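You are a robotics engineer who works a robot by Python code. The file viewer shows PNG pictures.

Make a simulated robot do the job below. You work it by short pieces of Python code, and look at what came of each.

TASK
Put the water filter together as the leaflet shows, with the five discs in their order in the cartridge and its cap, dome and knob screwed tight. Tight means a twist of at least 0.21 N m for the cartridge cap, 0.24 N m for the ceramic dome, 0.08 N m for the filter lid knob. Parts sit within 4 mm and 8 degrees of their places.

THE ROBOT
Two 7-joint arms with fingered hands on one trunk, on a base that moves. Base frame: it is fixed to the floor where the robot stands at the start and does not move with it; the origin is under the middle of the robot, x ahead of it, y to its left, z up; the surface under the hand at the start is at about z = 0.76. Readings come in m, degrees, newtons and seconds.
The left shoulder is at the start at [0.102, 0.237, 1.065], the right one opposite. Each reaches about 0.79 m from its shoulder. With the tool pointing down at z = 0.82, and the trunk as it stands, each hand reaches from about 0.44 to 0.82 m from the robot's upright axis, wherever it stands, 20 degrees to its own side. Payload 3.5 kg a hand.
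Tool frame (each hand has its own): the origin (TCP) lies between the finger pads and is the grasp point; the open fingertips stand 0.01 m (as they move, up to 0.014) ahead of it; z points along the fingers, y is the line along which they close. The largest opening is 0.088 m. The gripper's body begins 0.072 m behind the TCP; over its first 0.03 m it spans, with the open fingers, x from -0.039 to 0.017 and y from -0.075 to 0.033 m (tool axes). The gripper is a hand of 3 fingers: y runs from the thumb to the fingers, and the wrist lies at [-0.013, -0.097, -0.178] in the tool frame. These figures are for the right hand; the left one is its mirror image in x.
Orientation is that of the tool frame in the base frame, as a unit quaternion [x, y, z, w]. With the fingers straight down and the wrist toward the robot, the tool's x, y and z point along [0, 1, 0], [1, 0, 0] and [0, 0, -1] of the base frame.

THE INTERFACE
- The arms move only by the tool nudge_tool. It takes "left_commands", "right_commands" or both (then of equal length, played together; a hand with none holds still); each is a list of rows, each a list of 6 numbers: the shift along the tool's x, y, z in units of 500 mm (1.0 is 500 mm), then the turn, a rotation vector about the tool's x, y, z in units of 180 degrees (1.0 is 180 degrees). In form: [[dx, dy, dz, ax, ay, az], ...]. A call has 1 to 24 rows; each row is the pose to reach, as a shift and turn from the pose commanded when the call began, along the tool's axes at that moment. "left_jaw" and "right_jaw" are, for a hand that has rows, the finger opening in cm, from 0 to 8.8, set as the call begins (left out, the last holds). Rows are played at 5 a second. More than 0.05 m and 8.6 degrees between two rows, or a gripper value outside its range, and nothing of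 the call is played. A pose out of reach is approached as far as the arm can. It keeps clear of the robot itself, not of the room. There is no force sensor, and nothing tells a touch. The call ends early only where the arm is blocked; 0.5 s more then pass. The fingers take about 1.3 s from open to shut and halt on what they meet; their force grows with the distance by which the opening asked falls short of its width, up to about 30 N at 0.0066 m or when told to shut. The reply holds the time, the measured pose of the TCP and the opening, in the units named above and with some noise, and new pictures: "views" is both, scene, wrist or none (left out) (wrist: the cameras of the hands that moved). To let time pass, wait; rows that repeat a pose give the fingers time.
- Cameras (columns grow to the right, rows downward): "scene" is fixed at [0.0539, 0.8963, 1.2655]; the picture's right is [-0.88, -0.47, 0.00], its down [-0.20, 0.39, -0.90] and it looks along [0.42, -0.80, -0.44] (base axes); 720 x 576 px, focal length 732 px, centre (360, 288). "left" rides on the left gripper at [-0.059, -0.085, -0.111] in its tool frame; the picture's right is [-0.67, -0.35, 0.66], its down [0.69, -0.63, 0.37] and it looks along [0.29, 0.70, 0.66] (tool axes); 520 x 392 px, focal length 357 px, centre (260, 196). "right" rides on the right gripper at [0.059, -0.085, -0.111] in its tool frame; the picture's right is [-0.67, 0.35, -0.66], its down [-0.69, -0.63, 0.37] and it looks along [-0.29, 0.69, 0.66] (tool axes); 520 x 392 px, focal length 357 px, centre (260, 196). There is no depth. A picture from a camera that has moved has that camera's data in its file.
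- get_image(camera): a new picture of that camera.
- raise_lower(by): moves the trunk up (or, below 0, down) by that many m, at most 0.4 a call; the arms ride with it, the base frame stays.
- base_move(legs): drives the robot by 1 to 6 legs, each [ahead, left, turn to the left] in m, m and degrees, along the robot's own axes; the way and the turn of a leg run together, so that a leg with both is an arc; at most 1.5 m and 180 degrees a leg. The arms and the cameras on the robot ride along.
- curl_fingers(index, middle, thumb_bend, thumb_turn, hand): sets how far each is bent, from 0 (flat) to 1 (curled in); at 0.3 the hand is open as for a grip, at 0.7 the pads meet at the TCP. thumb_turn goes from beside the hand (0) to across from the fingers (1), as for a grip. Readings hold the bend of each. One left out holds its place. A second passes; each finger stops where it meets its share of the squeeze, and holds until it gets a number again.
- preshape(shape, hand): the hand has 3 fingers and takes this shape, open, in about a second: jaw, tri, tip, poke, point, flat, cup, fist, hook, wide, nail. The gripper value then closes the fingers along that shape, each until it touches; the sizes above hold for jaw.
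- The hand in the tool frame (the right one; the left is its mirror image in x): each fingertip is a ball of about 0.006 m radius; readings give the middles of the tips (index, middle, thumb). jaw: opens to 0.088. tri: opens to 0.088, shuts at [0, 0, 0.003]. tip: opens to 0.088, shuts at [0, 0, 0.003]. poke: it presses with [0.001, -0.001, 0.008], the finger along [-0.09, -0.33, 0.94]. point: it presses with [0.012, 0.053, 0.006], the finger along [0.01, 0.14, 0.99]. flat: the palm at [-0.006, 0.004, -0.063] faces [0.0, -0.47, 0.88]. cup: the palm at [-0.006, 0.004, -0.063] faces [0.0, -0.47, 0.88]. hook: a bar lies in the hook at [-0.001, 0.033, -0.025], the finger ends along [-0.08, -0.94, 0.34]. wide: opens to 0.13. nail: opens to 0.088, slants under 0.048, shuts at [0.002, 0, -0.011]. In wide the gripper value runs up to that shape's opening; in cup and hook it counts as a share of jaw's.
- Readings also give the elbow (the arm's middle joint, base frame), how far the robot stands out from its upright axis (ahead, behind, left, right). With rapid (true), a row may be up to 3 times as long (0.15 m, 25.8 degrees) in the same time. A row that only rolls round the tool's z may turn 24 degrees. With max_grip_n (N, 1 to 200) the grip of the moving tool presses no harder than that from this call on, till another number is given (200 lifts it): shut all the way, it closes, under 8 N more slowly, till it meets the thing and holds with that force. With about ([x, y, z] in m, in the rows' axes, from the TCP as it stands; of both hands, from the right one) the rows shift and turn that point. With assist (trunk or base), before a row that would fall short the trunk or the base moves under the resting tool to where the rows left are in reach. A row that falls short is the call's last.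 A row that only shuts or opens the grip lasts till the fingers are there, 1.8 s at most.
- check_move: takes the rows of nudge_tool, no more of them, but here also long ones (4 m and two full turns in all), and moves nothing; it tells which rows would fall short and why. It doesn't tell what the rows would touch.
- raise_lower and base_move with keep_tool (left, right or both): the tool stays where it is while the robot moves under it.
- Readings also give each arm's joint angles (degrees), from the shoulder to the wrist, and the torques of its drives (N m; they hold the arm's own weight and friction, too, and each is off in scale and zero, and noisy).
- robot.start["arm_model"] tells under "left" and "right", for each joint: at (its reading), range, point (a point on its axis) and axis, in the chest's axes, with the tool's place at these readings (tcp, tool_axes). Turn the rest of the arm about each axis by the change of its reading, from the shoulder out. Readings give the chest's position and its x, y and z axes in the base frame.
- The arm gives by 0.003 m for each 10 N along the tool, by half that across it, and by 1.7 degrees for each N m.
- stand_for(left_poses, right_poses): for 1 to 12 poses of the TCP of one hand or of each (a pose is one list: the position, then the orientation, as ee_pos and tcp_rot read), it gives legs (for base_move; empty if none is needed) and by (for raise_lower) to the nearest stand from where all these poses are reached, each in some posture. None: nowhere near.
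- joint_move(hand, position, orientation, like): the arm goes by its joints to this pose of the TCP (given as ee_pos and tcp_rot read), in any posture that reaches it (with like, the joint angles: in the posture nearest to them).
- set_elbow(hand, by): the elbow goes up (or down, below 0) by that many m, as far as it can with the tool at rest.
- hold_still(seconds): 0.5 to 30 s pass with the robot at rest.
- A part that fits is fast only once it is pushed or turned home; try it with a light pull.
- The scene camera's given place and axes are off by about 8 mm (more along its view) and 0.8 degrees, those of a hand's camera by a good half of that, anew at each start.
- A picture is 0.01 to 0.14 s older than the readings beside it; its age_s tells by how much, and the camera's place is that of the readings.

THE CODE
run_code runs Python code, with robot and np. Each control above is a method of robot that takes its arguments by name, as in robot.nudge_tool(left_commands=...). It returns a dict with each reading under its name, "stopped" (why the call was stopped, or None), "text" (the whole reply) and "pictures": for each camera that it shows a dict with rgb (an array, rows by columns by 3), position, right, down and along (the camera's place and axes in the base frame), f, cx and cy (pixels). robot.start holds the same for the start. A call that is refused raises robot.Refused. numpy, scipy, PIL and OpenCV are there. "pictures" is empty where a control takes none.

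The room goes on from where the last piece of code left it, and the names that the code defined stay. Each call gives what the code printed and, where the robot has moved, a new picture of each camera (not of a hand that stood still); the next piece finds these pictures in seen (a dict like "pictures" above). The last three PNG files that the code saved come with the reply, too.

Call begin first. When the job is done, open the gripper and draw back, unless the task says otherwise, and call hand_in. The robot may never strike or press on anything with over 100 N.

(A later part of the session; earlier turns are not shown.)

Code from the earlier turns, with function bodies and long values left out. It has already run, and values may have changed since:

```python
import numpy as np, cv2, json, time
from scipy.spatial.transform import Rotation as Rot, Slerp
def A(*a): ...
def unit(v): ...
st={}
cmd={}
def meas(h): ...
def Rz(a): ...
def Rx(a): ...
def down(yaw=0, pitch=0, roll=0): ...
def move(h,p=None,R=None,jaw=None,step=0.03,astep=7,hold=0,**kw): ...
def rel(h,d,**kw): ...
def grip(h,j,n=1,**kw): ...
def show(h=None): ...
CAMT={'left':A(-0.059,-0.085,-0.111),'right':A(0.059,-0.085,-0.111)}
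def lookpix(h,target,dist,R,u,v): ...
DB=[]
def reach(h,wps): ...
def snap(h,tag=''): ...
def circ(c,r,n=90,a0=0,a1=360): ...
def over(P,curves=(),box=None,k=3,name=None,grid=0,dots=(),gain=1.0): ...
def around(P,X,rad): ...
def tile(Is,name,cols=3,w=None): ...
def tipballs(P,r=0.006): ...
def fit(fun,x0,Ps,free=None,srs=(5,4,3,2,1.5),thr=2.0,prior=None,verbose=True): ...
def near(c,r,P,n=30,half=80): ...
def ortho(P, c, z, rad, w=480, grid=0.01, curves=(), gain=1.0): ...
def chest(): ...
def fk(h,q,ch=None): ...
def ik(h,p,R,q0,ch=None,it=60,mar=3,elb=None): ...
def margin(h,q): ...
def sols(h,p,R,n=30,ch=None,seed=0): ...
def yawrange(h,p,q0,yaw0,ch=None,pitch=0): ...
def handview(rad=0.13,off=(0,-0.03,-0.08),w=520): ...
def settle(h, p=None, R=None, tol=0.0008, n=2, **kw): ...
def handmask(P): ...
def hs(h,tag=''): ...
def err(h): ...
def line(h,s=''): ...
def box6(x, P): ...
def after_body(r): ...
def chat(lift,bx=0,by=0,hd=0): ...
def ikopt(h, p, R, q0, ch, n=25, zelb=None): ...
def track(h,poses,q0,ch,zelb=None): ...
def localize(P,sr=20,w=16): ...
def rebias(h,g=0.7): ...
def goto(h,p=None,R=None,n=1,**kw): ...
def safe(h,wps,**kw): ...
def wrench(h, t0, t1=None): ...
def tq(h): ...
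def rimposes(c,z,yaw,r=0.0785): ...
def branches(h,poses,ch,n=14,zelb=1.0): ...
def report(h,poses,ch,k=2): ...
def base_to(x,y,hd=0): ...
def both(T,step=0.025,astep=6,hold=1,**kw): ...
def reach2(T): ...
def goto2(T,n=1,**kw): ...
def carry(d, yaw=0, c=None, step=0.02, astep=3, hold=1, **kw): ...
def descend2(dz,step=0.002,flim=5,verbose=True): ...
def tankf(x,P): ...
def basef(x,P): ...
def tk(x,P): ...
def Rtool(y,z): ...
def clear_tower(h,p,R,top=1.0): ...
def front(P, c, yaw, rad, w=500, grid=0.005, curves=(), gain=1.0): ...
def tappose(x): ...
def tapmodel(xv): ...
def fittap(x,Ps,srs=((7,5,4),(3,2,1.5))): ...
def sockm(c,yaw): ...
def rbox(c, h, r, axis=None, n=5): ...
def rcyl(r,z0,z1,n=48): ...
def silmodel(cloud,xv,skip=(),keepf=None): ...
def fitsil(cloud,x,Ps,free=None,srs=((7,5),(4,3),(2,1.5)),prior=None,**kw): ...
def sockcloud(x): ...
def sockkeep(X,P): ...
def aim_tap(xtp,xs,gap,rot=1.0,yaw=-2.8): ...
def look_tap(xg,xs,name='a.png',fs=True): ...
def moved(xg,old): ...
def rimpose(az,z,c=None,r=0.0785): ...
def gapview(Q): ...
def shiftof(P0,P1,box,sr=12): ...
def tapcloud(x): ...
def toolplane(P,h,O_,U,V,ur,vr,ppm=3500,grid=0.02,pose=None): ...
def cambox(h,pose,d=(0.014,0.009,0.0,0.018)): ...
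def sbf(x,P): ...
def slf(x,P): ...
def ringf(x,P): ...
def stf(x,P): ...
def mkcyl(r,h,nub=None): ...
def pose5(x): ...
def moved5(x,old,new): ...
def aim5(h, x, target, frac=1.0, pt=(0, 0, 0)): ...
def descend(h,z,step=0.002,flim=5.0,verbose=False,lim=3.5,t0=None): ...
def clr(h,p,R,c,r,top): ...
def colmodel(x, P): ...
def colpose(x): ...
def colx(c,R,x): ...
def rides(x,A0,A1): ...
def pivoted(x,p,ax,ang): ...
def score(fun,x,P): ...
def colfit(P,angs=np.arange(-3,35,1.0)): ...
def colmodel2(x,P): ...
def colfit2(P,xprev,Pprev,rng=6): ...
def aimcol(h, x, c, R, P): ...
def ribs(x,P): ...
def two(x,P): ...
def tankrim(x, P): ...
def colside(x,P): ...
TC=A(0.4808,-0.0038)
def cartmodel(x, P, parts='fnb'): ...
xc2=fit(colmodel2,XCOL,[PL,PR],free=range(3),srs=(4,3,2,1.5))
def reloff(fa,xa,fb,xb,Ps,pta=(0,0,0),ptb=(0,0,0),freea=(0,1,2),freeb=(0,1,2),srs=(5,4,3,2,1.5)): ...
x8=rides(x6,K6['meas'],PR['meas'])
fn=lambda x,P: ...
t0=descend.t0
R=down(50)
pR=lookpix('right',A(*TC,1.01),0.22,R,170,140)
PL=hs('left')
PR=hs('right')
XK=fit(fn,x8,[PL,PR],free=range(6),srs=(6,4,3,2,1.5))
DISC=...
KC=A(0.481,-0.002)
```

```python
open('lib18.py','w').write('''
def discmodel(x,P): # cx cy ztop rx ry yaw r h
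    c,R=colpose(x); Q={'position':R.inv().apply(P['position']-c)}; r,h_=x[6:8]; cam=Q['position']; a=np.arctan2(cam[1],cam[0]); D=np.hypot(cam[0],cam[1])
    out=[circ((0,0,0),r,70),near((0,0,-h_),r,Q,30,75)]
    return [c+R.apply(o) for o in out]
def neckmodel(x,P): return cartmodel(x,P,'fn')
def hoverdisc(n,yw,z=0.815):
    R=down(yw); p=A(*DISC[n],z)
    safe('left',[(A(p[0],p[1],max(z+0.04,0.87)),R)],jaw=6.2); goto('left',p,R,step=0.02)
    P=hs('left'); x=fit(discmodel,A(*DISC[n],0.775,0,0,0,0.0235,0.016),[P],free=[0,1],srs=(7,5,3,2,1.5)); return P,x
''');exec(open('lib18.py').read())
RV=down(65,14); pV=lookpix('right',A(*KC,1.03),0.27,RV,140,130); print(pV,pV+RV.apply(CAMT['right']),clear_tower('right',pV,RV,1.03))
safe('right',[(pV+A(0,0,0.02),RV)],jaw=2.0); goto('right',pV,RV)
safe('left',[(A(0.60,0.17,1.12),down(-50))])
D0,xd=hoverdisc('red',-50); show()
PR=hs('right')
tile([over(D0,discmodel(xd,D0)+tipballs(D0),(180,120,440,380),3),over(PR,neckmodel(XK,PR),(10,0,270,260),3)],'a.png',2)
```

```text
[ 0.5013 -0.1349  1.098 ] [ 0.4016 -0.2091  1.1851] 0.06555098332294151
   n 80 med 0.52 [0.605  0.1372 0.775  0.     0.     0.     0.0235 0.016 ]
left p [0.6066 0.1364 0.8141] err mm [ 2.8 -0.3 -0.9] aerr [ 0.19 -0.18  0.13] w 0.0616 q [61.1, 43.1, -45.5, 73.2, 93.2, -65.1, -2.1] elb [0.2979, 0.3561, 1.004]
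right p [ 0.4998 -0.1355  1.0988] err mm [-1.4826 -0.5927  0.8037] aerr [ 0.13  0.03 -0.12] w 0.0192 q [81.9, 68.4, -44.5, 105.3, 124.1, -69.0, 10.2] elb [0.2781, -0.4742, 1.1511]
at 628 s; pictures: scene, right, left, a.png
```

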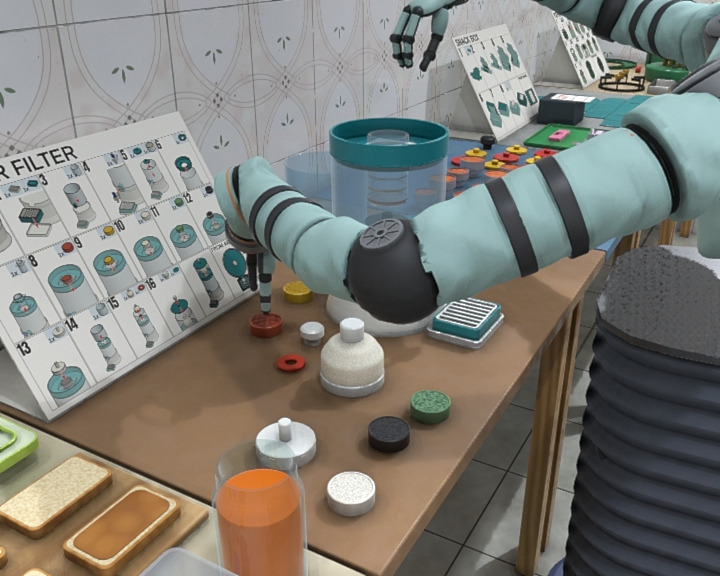

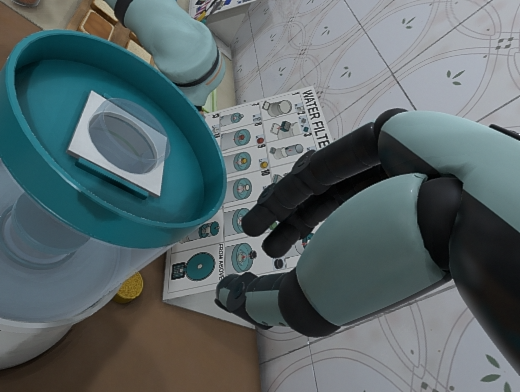

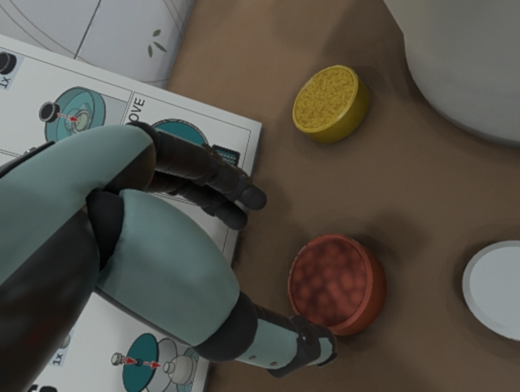

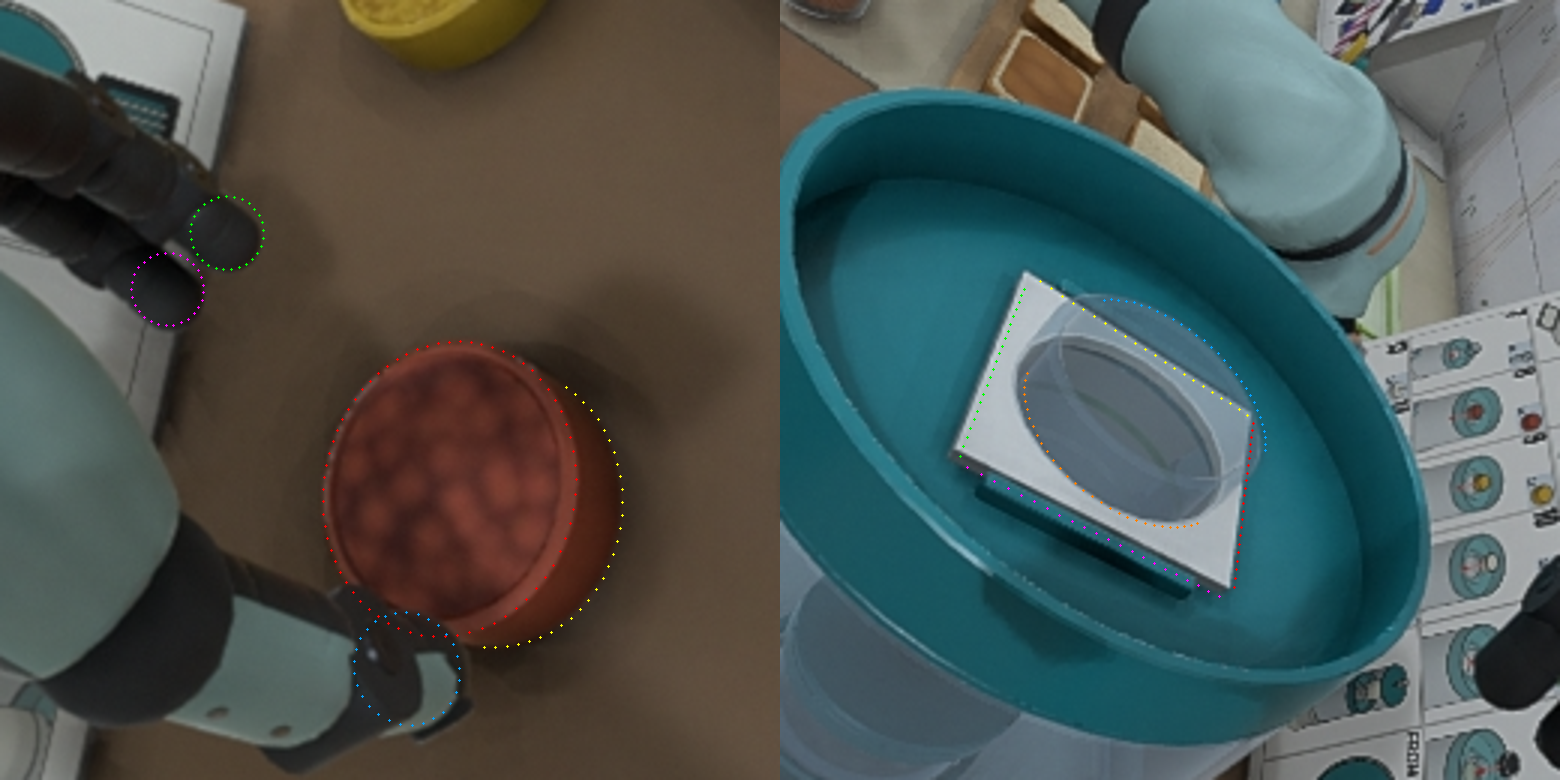

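```python
open('lib18.py','a').write('''
def pickdisc(xd,z=0.7745,force=8):
    R=cmd['left'][1]; p=A(xd[0],xd[1],z)+R.apply([-0.001,0,0])
    goto('left',p+A(0,0,0.016),R,step=0.012)
    if not descend('left',z,step=0.004,flim=4): return None
    goto('left',p,R); print('at grip',meas('left')[0]-p)
    Pa=hs('left'); xa=fit(discmodel,xd,[Pa],free=[0,1],srs=(4,3,2,1.5))
    grip('left',0,3,max_grip_n=force); print('w',st['left_grip_width'],st['left_fingertips'])
    rel('left',(0,0,0.012),step=0.004,quiet=True); rel('left',(0,0,0.02),step=0.01,hold=2,quiet=True)
    Pb=hs('left'); xb=fit(discmodel,rides(xa,Pa['meas'],Pb['meas']),[Pb],free=range(5),srs=(7,5,4,3,2,1.5)); print('w',st['left_grip_width'])
    tile([over(Q,discmodel(x,Q)+tipballs(Q),(200,170,400,370),4,gain=1.4) for Q,x in((Pa,xa),(Pb,xb))],'a.png',2)
    return Pb,xb
''');exec(open('lib18.py').read())
xd=fit(discmodel,xd,[D0],free=[0,1,6,7],srs=(3,2,1.5))
Pb,xb=pickdisc(xd)
```

```text
n 81 med 0.21 [0.6046 0.1371 0.775  0.     0.     0.     0.0235 0.0145]
at [0.6046 0.1358 0.7757] e [ 0.8 -0.7  1.2]
at grip [-0.0002 -0.0004 -0.0013]
   n 55 med 0.15 [0.6035 0.1372 0.775  0.     0.     0.     0.0235 0.0145]
w 0.0411 [[-0.0043, 0.0273, 0.0032], [0.0093, 0.0267, 0.0026], [0.0002, -0.0275, 0.003]]
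   n 40 med 0.08 [0.6057 0.1361 0.8058 0.2381 1.2439 0.     0.0235 0.0145]
w 0.0404
at 636 s; pictures: scene, left, a.png
```

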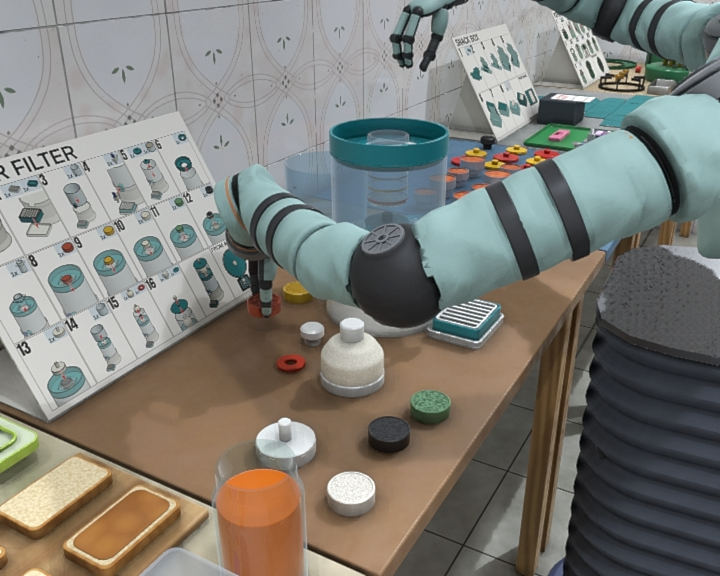

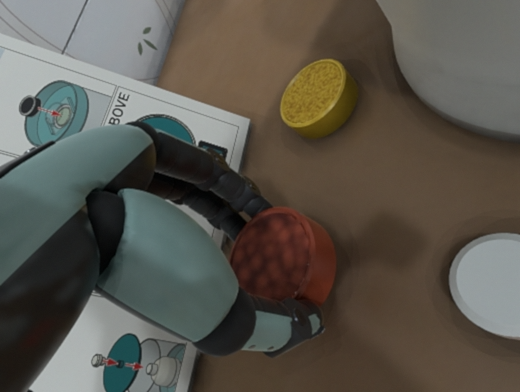

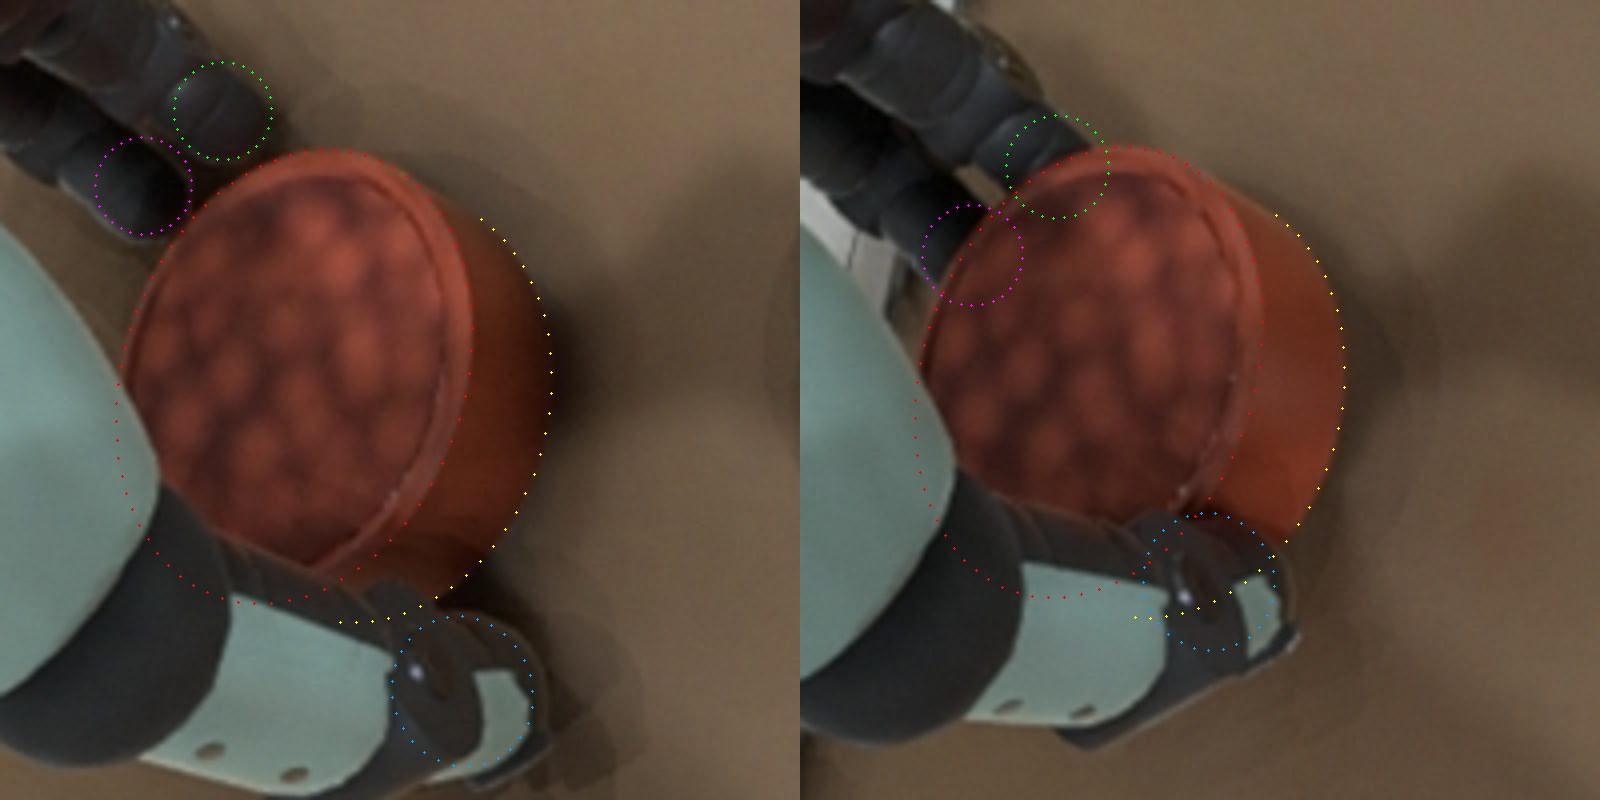

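```python
ZN=1.023
def overneck(Pb,xb,gap=0.006,yw=None):
    xb=xb.copy(); c,Rd=colpose(xb); Rt=Rz(xb[5]) if yw is None else Rz(xb[5]+yw)
    pT,RT=aimcol('left',xb,A(*KC,ZN+xb[7]+gap),Rt,Pb)
    p0,R0_=cmd['left']
    safe('left',[(A(p0[0],p0[1],0.92),R0_),(A(p0[0]*0.8+0.2*pT[0],max(p0[1],0.13),1.075),RT),(A(pT[0],pT[1],1.075),RT)],step=0.025)
    goto('left',pT,RT,step=0.012)
def lookneck(Pb,xb):
    PL=hs('left'); PR=hs('right'); x=rides(xb,Pb['meas'],PL['meas'])
    x=fit(discmodel,x,[PL,PR],free=range(5),srs=(5,4,3,2,1.5),prior=[.002,.002,.001,2,2,1,1,1])
    o=reloff(discmodel,x,neckmodel,XK,[PL,PR],(0,0,-x[7]),(0,0,XK[9]),freea=(0,1),freeb=(0,1))
    tile([over(Q,discmodel(a,Q)+neckmodel(b,Q),around(Q,A(*KC,1.025),0.052),6,gain=1.3) for Q,(a,b,d) in zip((PL,PR),o)],'a.png',2,900)
    return PL,x,o
overneck(Pb,xb); PL,x,o=lookneck(Pb,xb)
```

```text
n 117 med 0.36 [ 0.4807 -0.0018  1.0461  0.007  -1.0862 -0.1051  0.0235  0.0145]
left a [ 0.4807 -0.0018  1.0461  0.007  -1.0862 -0.1051] b [ 0.4824 -0.0037  1.0066  0.1806  0.9527 -2.5565] d mm [-1.7  1.9  8. ] med 0.15 0.28
right a [ 0.4778 -0.0025  1.0461  0.007  -1.0862 -0.1051] b [ 0.4796 -0.0017  1.0066  0.1806  0.9527 -2.5565] d mm [-1.8 -0.7  8. ] med 0.17 0.25
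at 642 s; pictures: scene, left, a.png
```

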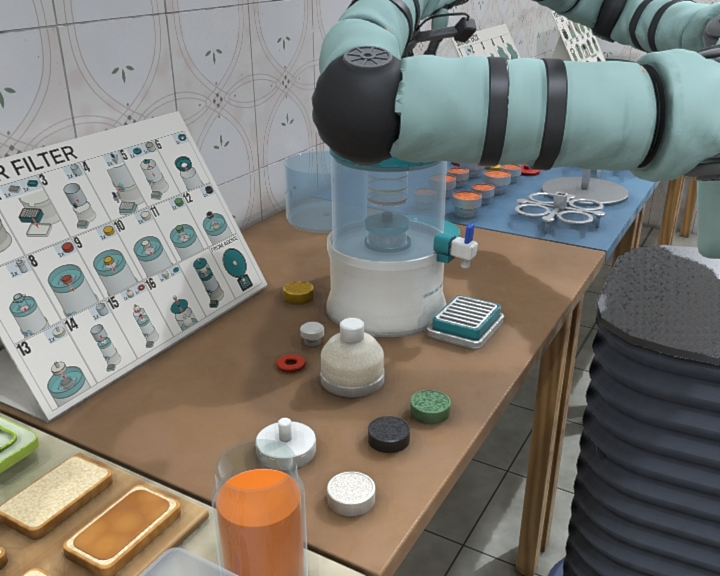

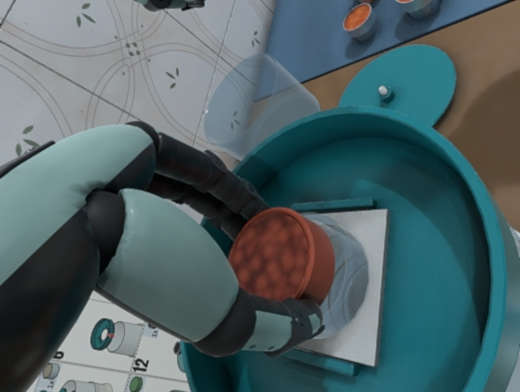

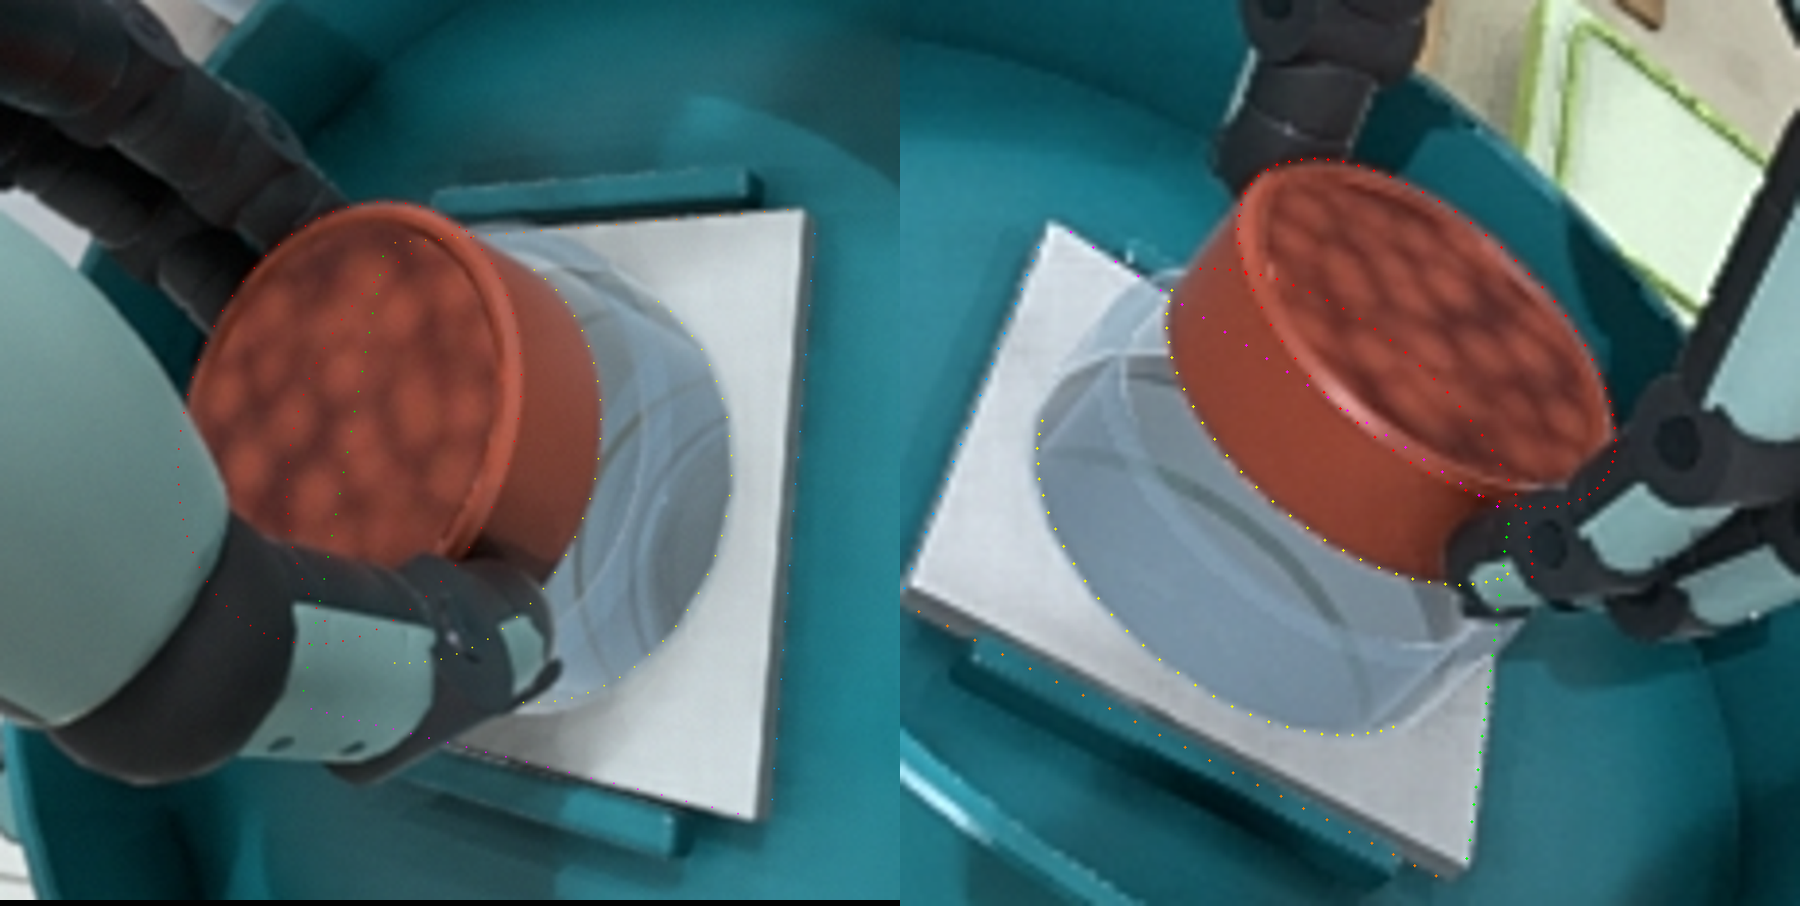

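```python
def solve_d(o,Ps,X):
    M=np.zeros((3,3)); b=np.zeros(3)
    for (a_,b_,d),Q in zip(o,Ps):
        u=unit(A(X)-Q['position']); N=np.eye(3)-np.outer(u,u); M+=N; b+=N@d
    d=np.linalg.solve(M,b); print('offset mm',(d*1000).round(1)); return d
PR=DB[-1]; d=solve_d(o,[PL,PR],A(*KC,1.027))
pm,Rm=PL['meas']; Rn=Rot.from_rotvec(np.radians([-x[3],-x[4],0])*0.7)*Rm
goto('left',pm-A(d[0],d[1],d[2]-0.003),Rn,step=0.004)
PL,x,o=lookneck(PL,x); PR=DB[-1]; d=solve_d(o,[PL,PR],A(*KC,1.025))
```

```text
offset mm [-0.7  1.6  6.5]
   n 112 med 0.33 [ 0.4836 -0.0032  1.0414  0.0307  0.4298  0.      0.0235  0.0145]
left a [ 0.4836 -0.0032  1.0414  0.0307  0.4298  0.    ] b [ 0.4828 -0.0017  1.0066  0.1806  0.9527 -2.5565] d mm [ 0.4 -1.4  3.3] med 0.19 0.30
right a [ 0.4809 -0.0044  1.0414  0.0307  0.4298  0.    ] b [ 0.4807 -0.003   1.0066  0.1806  0.9527 -2.5565] d mm [-0.2 -1.4  3.3] med 0.26 0.27
offset mm [ 0.  -1.4  3.4]
at 643 s; pictures: scene, left, a.png
```

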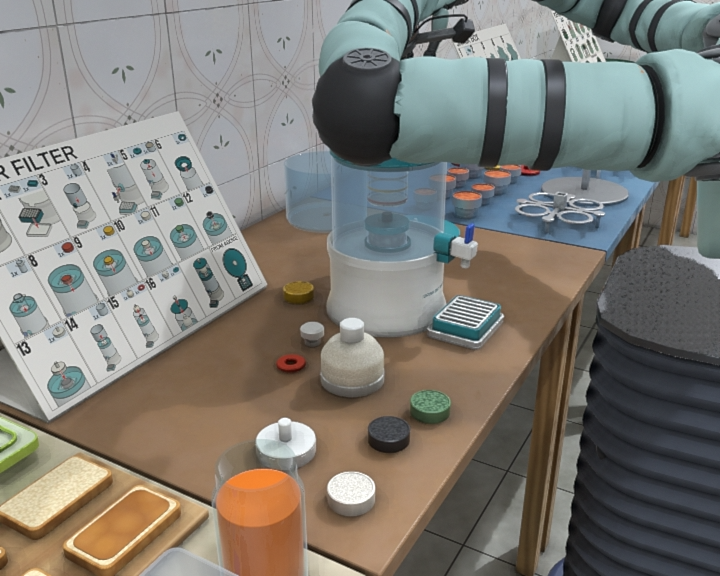

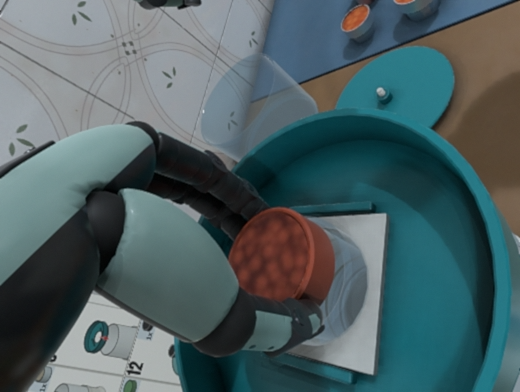

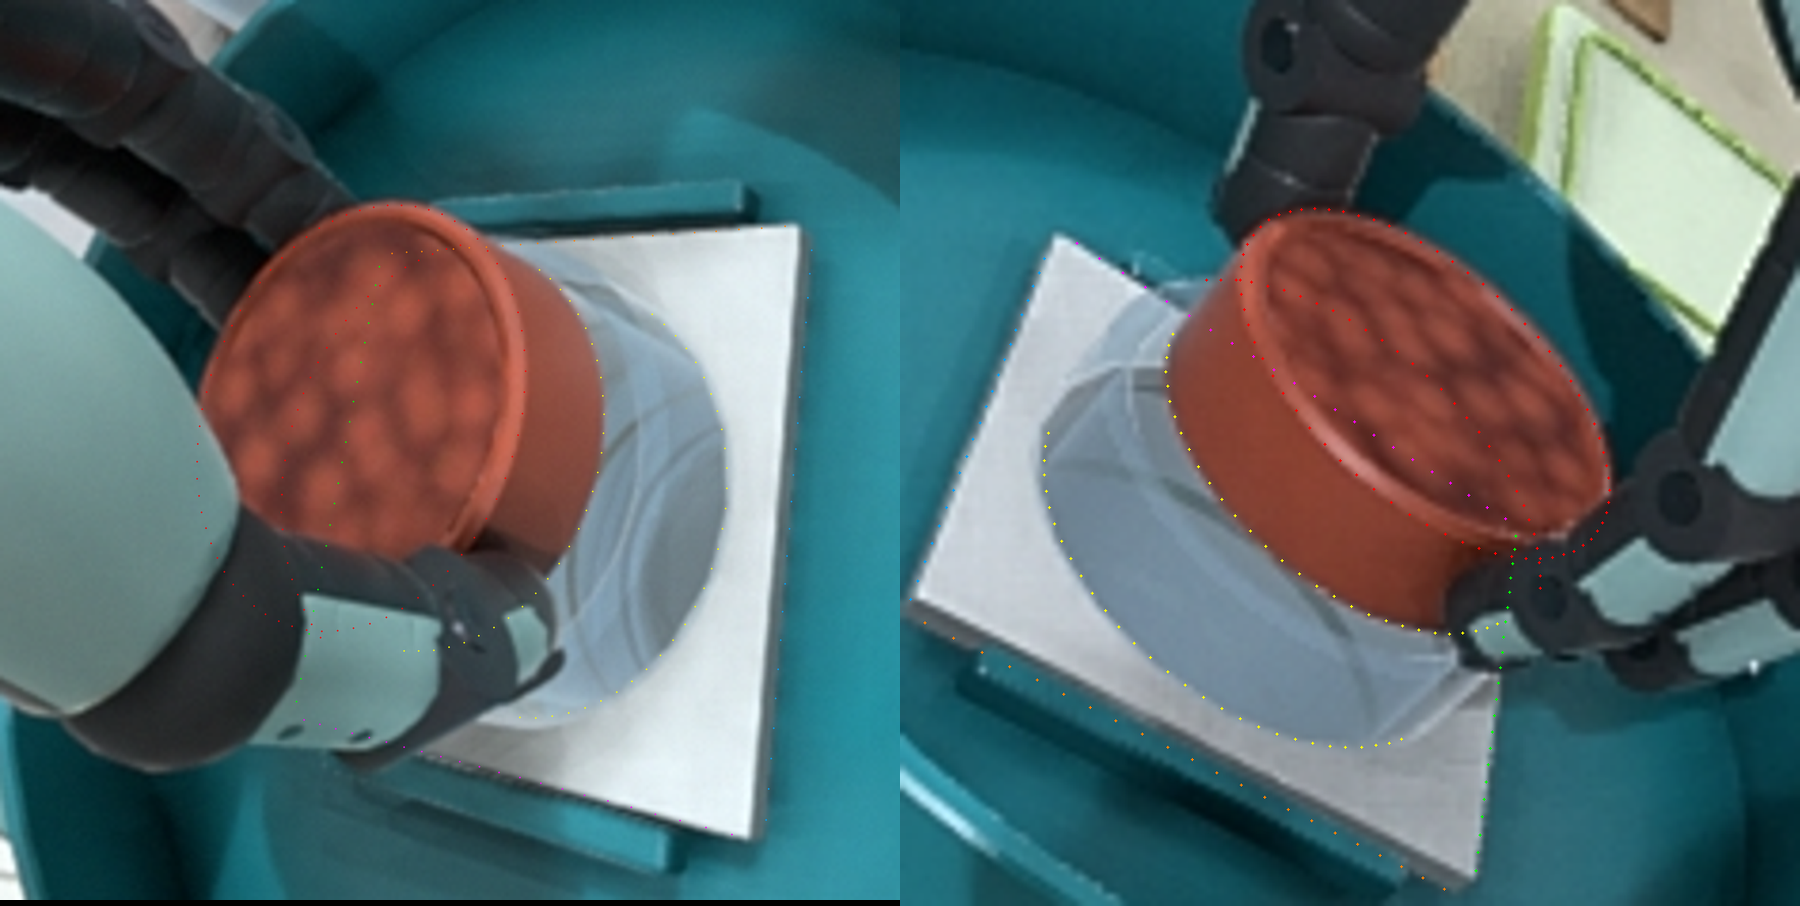

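```python
XK[3:5]=0
z0=cmd['left'][0][2]
rel('left',(0.0002,0.0011,-0.001),hold=1,quiet=True)
descend('left',z0-0.0085,step=0.0015,flim=2.5,verbose=True)
PL,x,o=lookneck(PL,x); PR=DB[-1]; d=solve_d(o,[PL,PR],A(*KC,1.025))
```

```text
z 1.0367 m 1.0384 e [ 0.7 -0.7  1.7] a [-0.12 -0.07  0.1 ] F [-0. -0. -0.] w 0.0406
  z 1.0352 m 1.0376 e [-0.1 -0.8  2.4] a [-0.12 -0.07  0.1 ] F [ 1.4 -0.8  1.5] w 0.0401
  z 1.0337 m 1.0344 e [-0.7 -0.2  0.7] a [-0.12 -0.07  0.1 ] F [1.5 0.3 0.7] w 0.0401
  z 1.0322 m 1.0330 e [ 1.1 -0.1  0.8] a [-0.12 -0.07  0.1 ] F [ 0.8 -0.5  1. ] w 0.0404
  z 1.0307 m 1.0325 e [ 1.  -0.1  1.8] a [-0.08 -0.18  0.11] F [ 0.1 -0.1  4.4] w 0.0405
CONTACT z 1.0307 meas [ 0.4824 -0.0038  1.0325] e [ 1.  -0.1  1.8] a [-0.08 -0.18  0.11] F [ 0.1 -0.1  4.4] T [0.28 0.03 0.11]
   n 118 med 0.44 [ 0.4832 -0.003   1.0349 -0.8238  0.1522  0.0015  0.0235  0.0145]
left a [ 0.4832 -0.003   1.0349 -0.8238  0.1522  0.0015] b [ 0.4827 -0.0025  1.0066  0.      0.     -2.5565] d mm [ 0.5 -0.7 -3.1] med 0.08 0.26
right a [ 0.4803 -0.0026  1.0349 -0.8238  0.1522  0.0015] b [ 0.4803 -0.      1.0066  0.      0.     -2.5565] d mm [-0.1 -2.7 -3.1] med 0.37 0.21
offset mm [ 0.8 -1.  -4.2]
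at 646 s; pictures: scene, left, a.png
```

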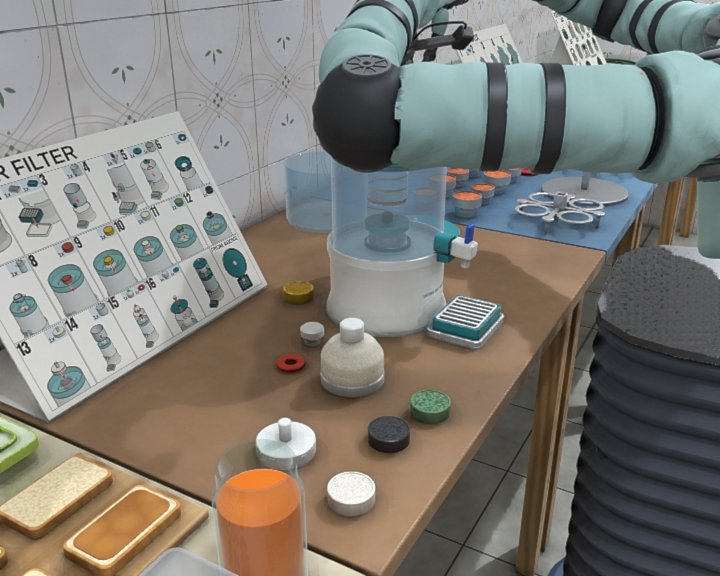

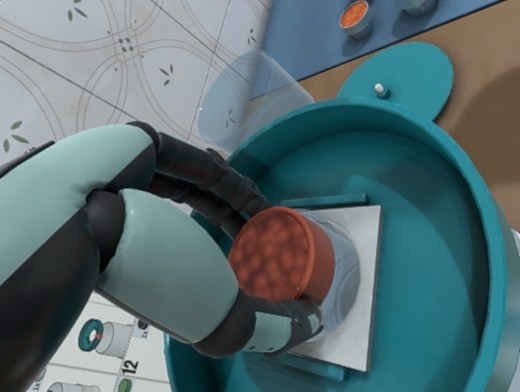

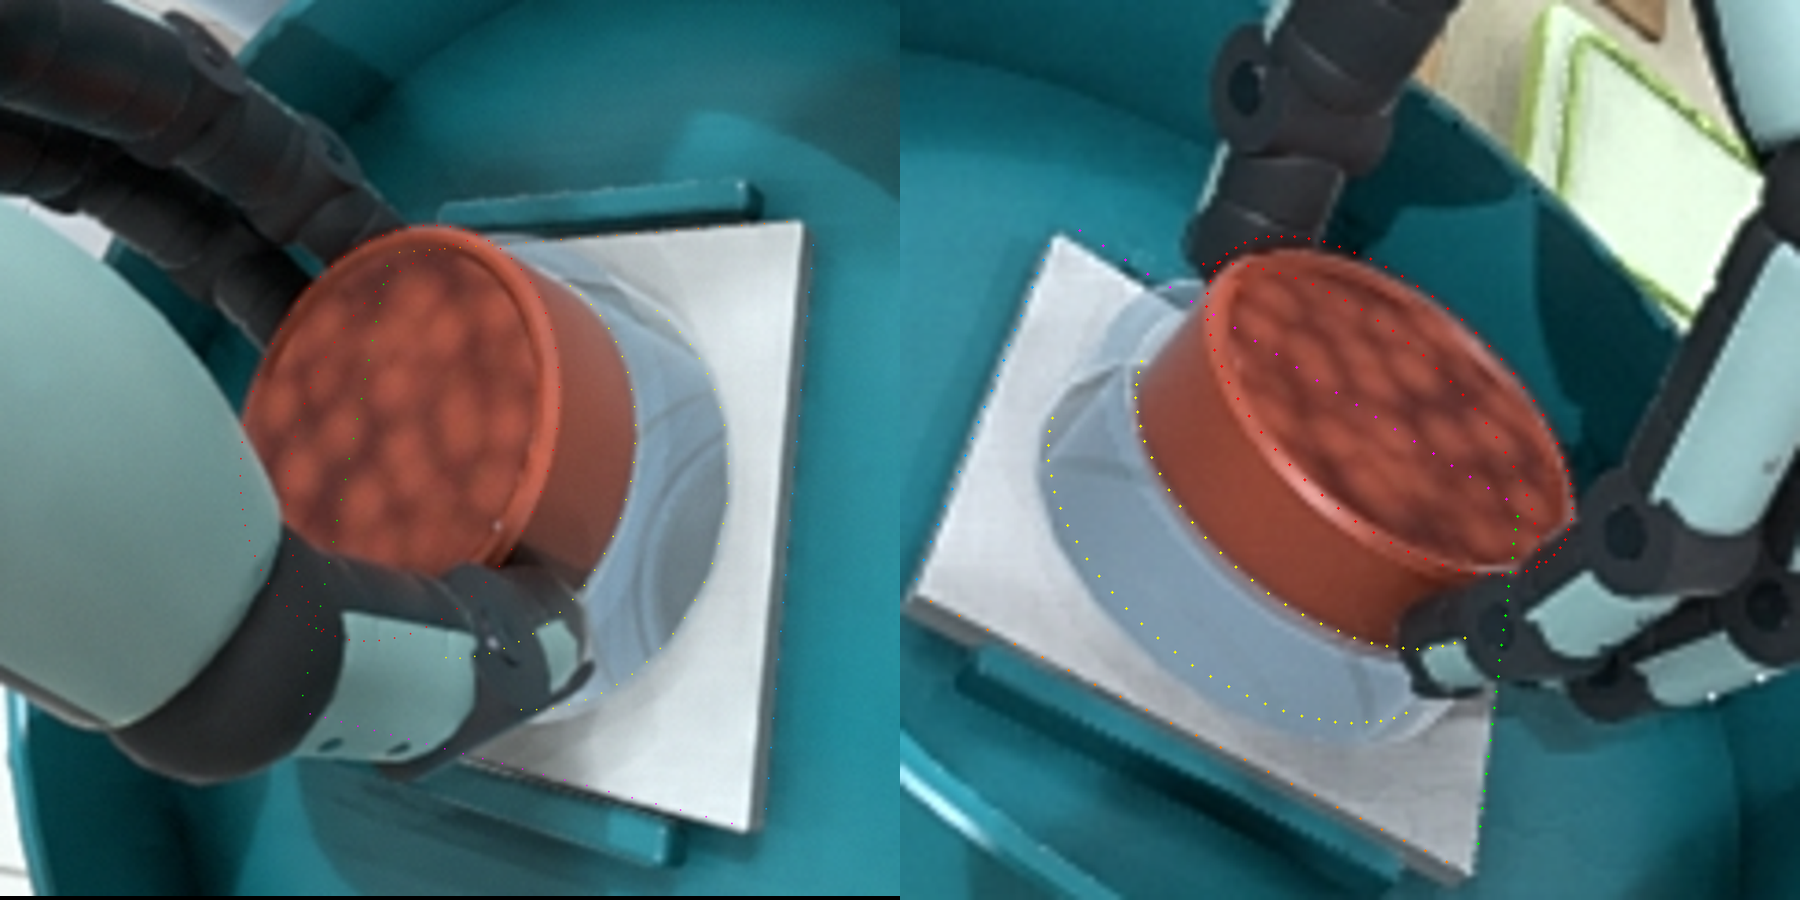

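```python
def release(n):
    rel('left',(0,0,0.0015),hold=1,quiet=True)
    grip('left',6.0,4)
    rel('left',(0,0,0.03),step=0.015,quiet=True)
    # look down the tube
    RL=down(-50,-28); pL=lookpix('left',A(*KC,1.0),0.21,RL,400,250)
    if clear_tower('left',pL,RL,1.03)>0.015 and reach('left',[(pL,RL)])[0]: safe('left',[(pL+A(0,0,0.02),RL),(pL,RL)])
    else: print('no view',pL,clear_tower('left',pL,RL,1.03))
    grip('left',None,2); PL=hs('left'); PR=hs('right'); Ps=snap('scene'); print('cam',PL['position'])
    tile([over(PL,[],around(PL,A(*KC,1.0),0.05),5,gain=1.3),over(PR,[],around(PR,A(*KC,0.96),0.08),4,gain=1.3),over(Ps,[],(345,135,435,225),8,gain=1.2)],'a.png',3,620)
release('red')
```

```text
cam [ 0.468  -0.0215  1.2092]
at 652 s; pictures: scene, left, a.png
```

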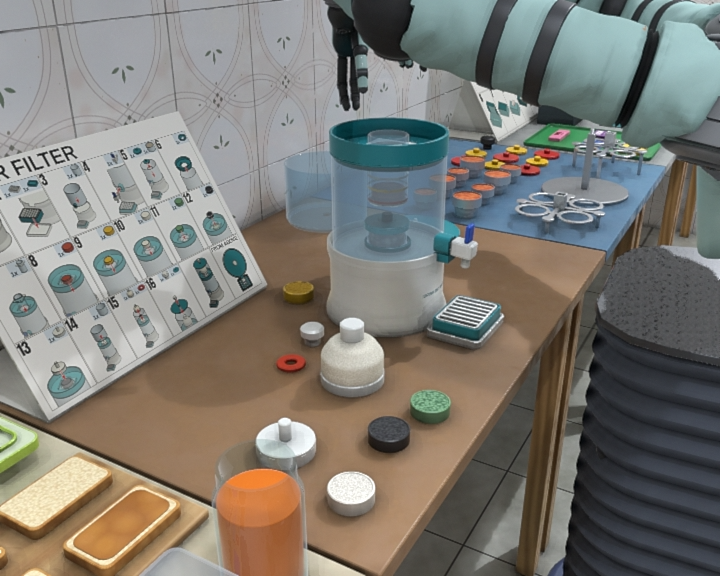

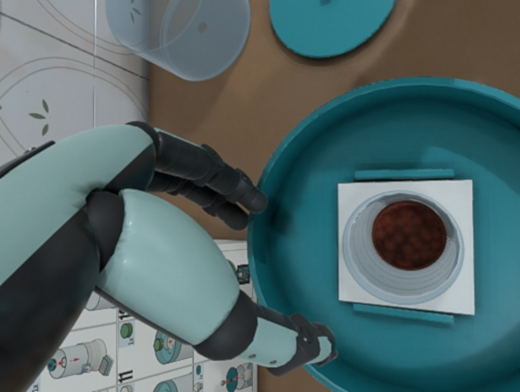

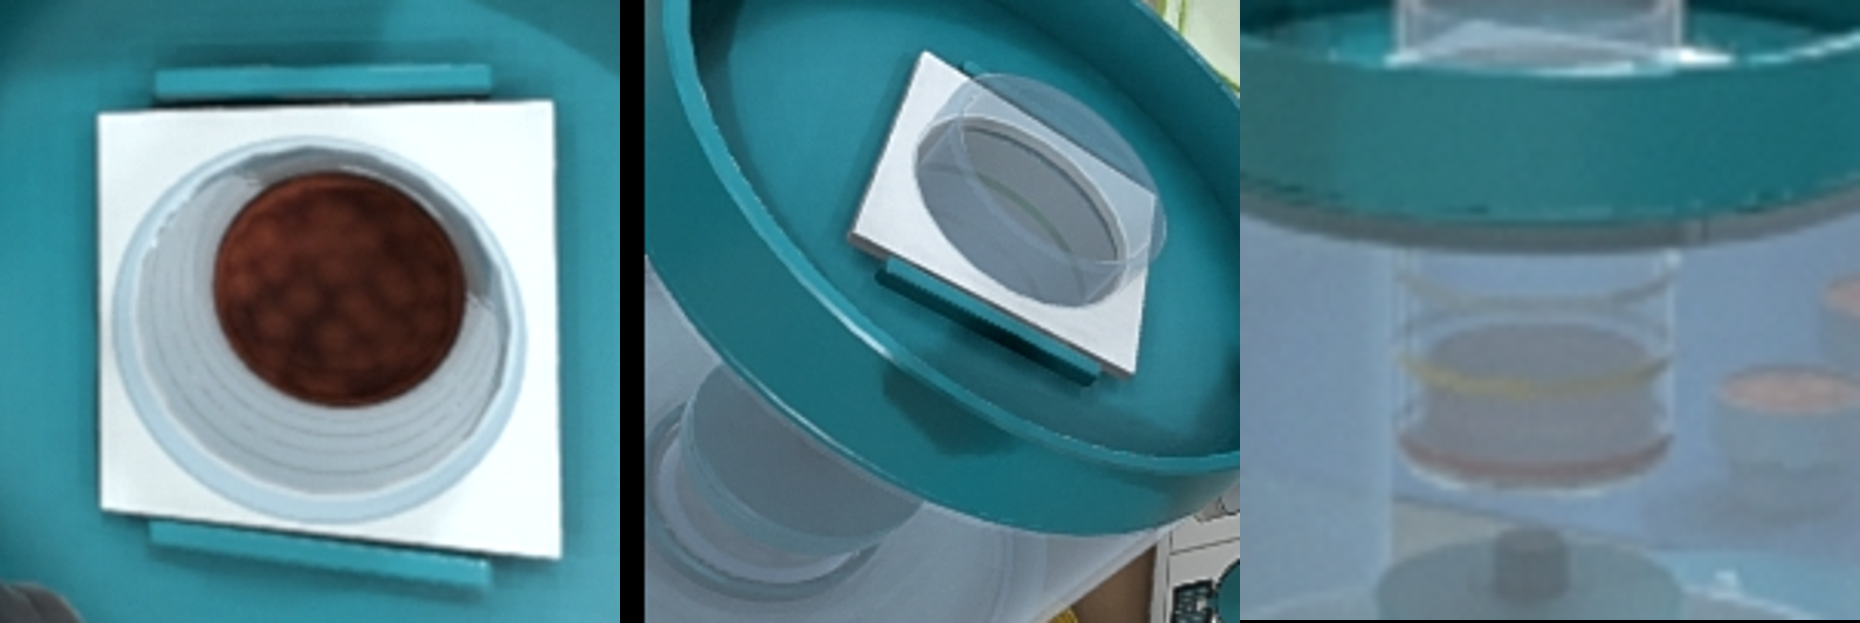

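```python
R=down(-90); wps=[(A(0.60,0.08,1.11),down(-70)),(A(0.63,0.06,1.05),R),(A(0.625,0.04,0.90),R),(A(*DISC['yellow'],0.773),R)]
print(reach('left',wps)); t=track('left',wps,st['left_joint angles'],chest()); print(None if t is None else [(int(margin('left',q).min()),fk('left',q)[2][3].round(2)) for q in t]); print([round(clear_tower('left',p,R,1.03),3) for p,R in wps])
if reach('left',wps)[0] and t is not None:
    safe('left',wps[:3]); D0,xd=hoverdisc('yellow',-90); show('left')
    over(D0,discmodel(xd,D0)+tipballs(D0),None,2,'a.png')
```

```text
(False, 'left hand would fall short: row 4 (row 4: the arm is stretched; short by 0.037 m and 0.0 degrees; the last pose is in reach with the trunk moved by -0.1 m; with assist the robot looks for a place from which the rows are in reach)\nleft fingertips at the last pose, as now bent (base frame): [[0.614, -0.011, 0.771], [0.628, -0.011, 0.771], [0.619, 0.062, 0.771]]')
None
[np.float64(0.07), np.float64(0.062), np.float64(0.037), np.float64(0.03)]
at 652 s; pictures: scene
```

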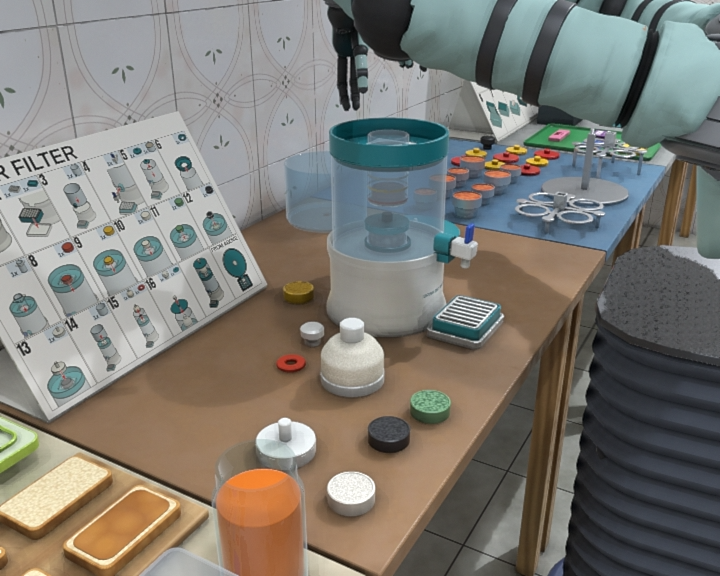

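```python
wps=[(A(0.60,0.08,1.11),down(-70)),(A(0.63,0.06,1.05),down(-88)),(A(0.625,0.04,0.90),down(-88)),(A(*DISC['yellow'],0.773),down(-88)),(A(0.625,0.04,0.90),down(-88)),(A(0.61,0.06,1.075),down(-88)),(A(*KC,1.075),down(-50)),(A(*KC,1.03),down(-50))]
for lift,bx,by in[(0.0,-0.02,-0.03),(0.0,0.0,-0.03),(-0.03,-0.02,-0.03),(0.02,0.01,-0.03)]:
    ch=chat(lift,bx,by); t=track('left',wps,st['left_joint angles'],ch,zelb=1.0); tr=track('right',[(pV,RV)],st['right_joint angles'],ch)
    print(lift,bx,by,None if t is None else ([int(margin('left',q).min()) for q in t],t[3].round(),fk('left',t[3],ch)[2][3].round(2)),None if tr is None else int(margin('right',tr[0]).min()))
print(st['stands out'])
```

```text
0.0 -0.02 -0.03 ([34, 36, 30, 21, 30, 30, 38, 34], array([ 89.,  33., -79.,  48., 143., -68., -49.]), array([0.38, 0.25, 1.02])) 39
0.0 0.0 -0.03 ([31, 31, 30, 22, 30, 27, 34, 29], array([ 90.,  37., -82.,  59., 141., -62., -47.]), array([0.4 , 0.28, 1.03])) 35
-0.03 -0.02 -0.03 ([29, 30, 25, 18, 25, 25, 39, 33], array([ 98.,  40., -86.,  60., 146., -64., -45.]), array([0.4 , 0.28, 1.02])) 35
0.02 0.01 -0.03 ([34, 33, 33, 26, 33, 29, 31, 27], array([ 85.,  35., -79.,  57., 137., -63., -47.]), array([0.4 , 0.27, 1.03])) 33
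[0.608, 0.258, 0.319, 0.523]
at 652 s; pictures: none, as the robot has not moved
```

```python
safe('left',[(A(0.58,0.10,1.17),down(-65))]); safe('right',[(pV+A(-0.015,-0.01,0.06),RV)])
after_body(robot.raise_lower(by=-0.05)); base_to(-0.004,-0.028,0.5); show()
print(reach('left',wps[:4]))
goto('right',pV,RV)
safe('left',wps[:3]); D0,xd=hoverdisc('yellow',-88); show('left')
over(D0,discmodel(xd,D0)+tipballs(D0),None,2,'a.png')
```

```text
base [-0.0013, -0.0341, 0.5]
left p [0.6001 0.1001 1.1189] err mm [0. 0. 0.] aerr [0. 0. 0.] w 0.0608 q [104.2, 52.3, -42.3, 71.3, 135.8, -108.9, 17.6] elb [0.3683, 0.3343, 1.1404]
right p [ 0.5043 -0.1471  1.1068] err mm [0. 0. 0.] aerr [0. 0. 0.] w 0.0192 q [90.3, 72.6, -36.5, 107.8, 132.2, -79.7, 19.8] elb [0.31, -0.4782, 1.1182]
(True, 'every row is in reach\nleft fingertips at the last pose, as now bent (base frame): [[0.613, -0.012, 0.772], [0.627, -0.012, 0.772], [0.616, 0.061, 0.772]]')
   n 80 med 0.29 [0.6196 0.0236 0.775  0.     0.     0.     0.0235 0.016 ]
left p [0.6186 0.0243 0.8156] err mm [ 0.  -0.4  0.6] aerr [-0.11 -0.23 -0.17] w 0.0625 q [76.0, 29.6, -39.9, 62.0, 113.6, -91.5, -25.9] elb [0.3807, 0.2701, 0.9628]
at 665 s; pictures: scene, left, a.png
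```

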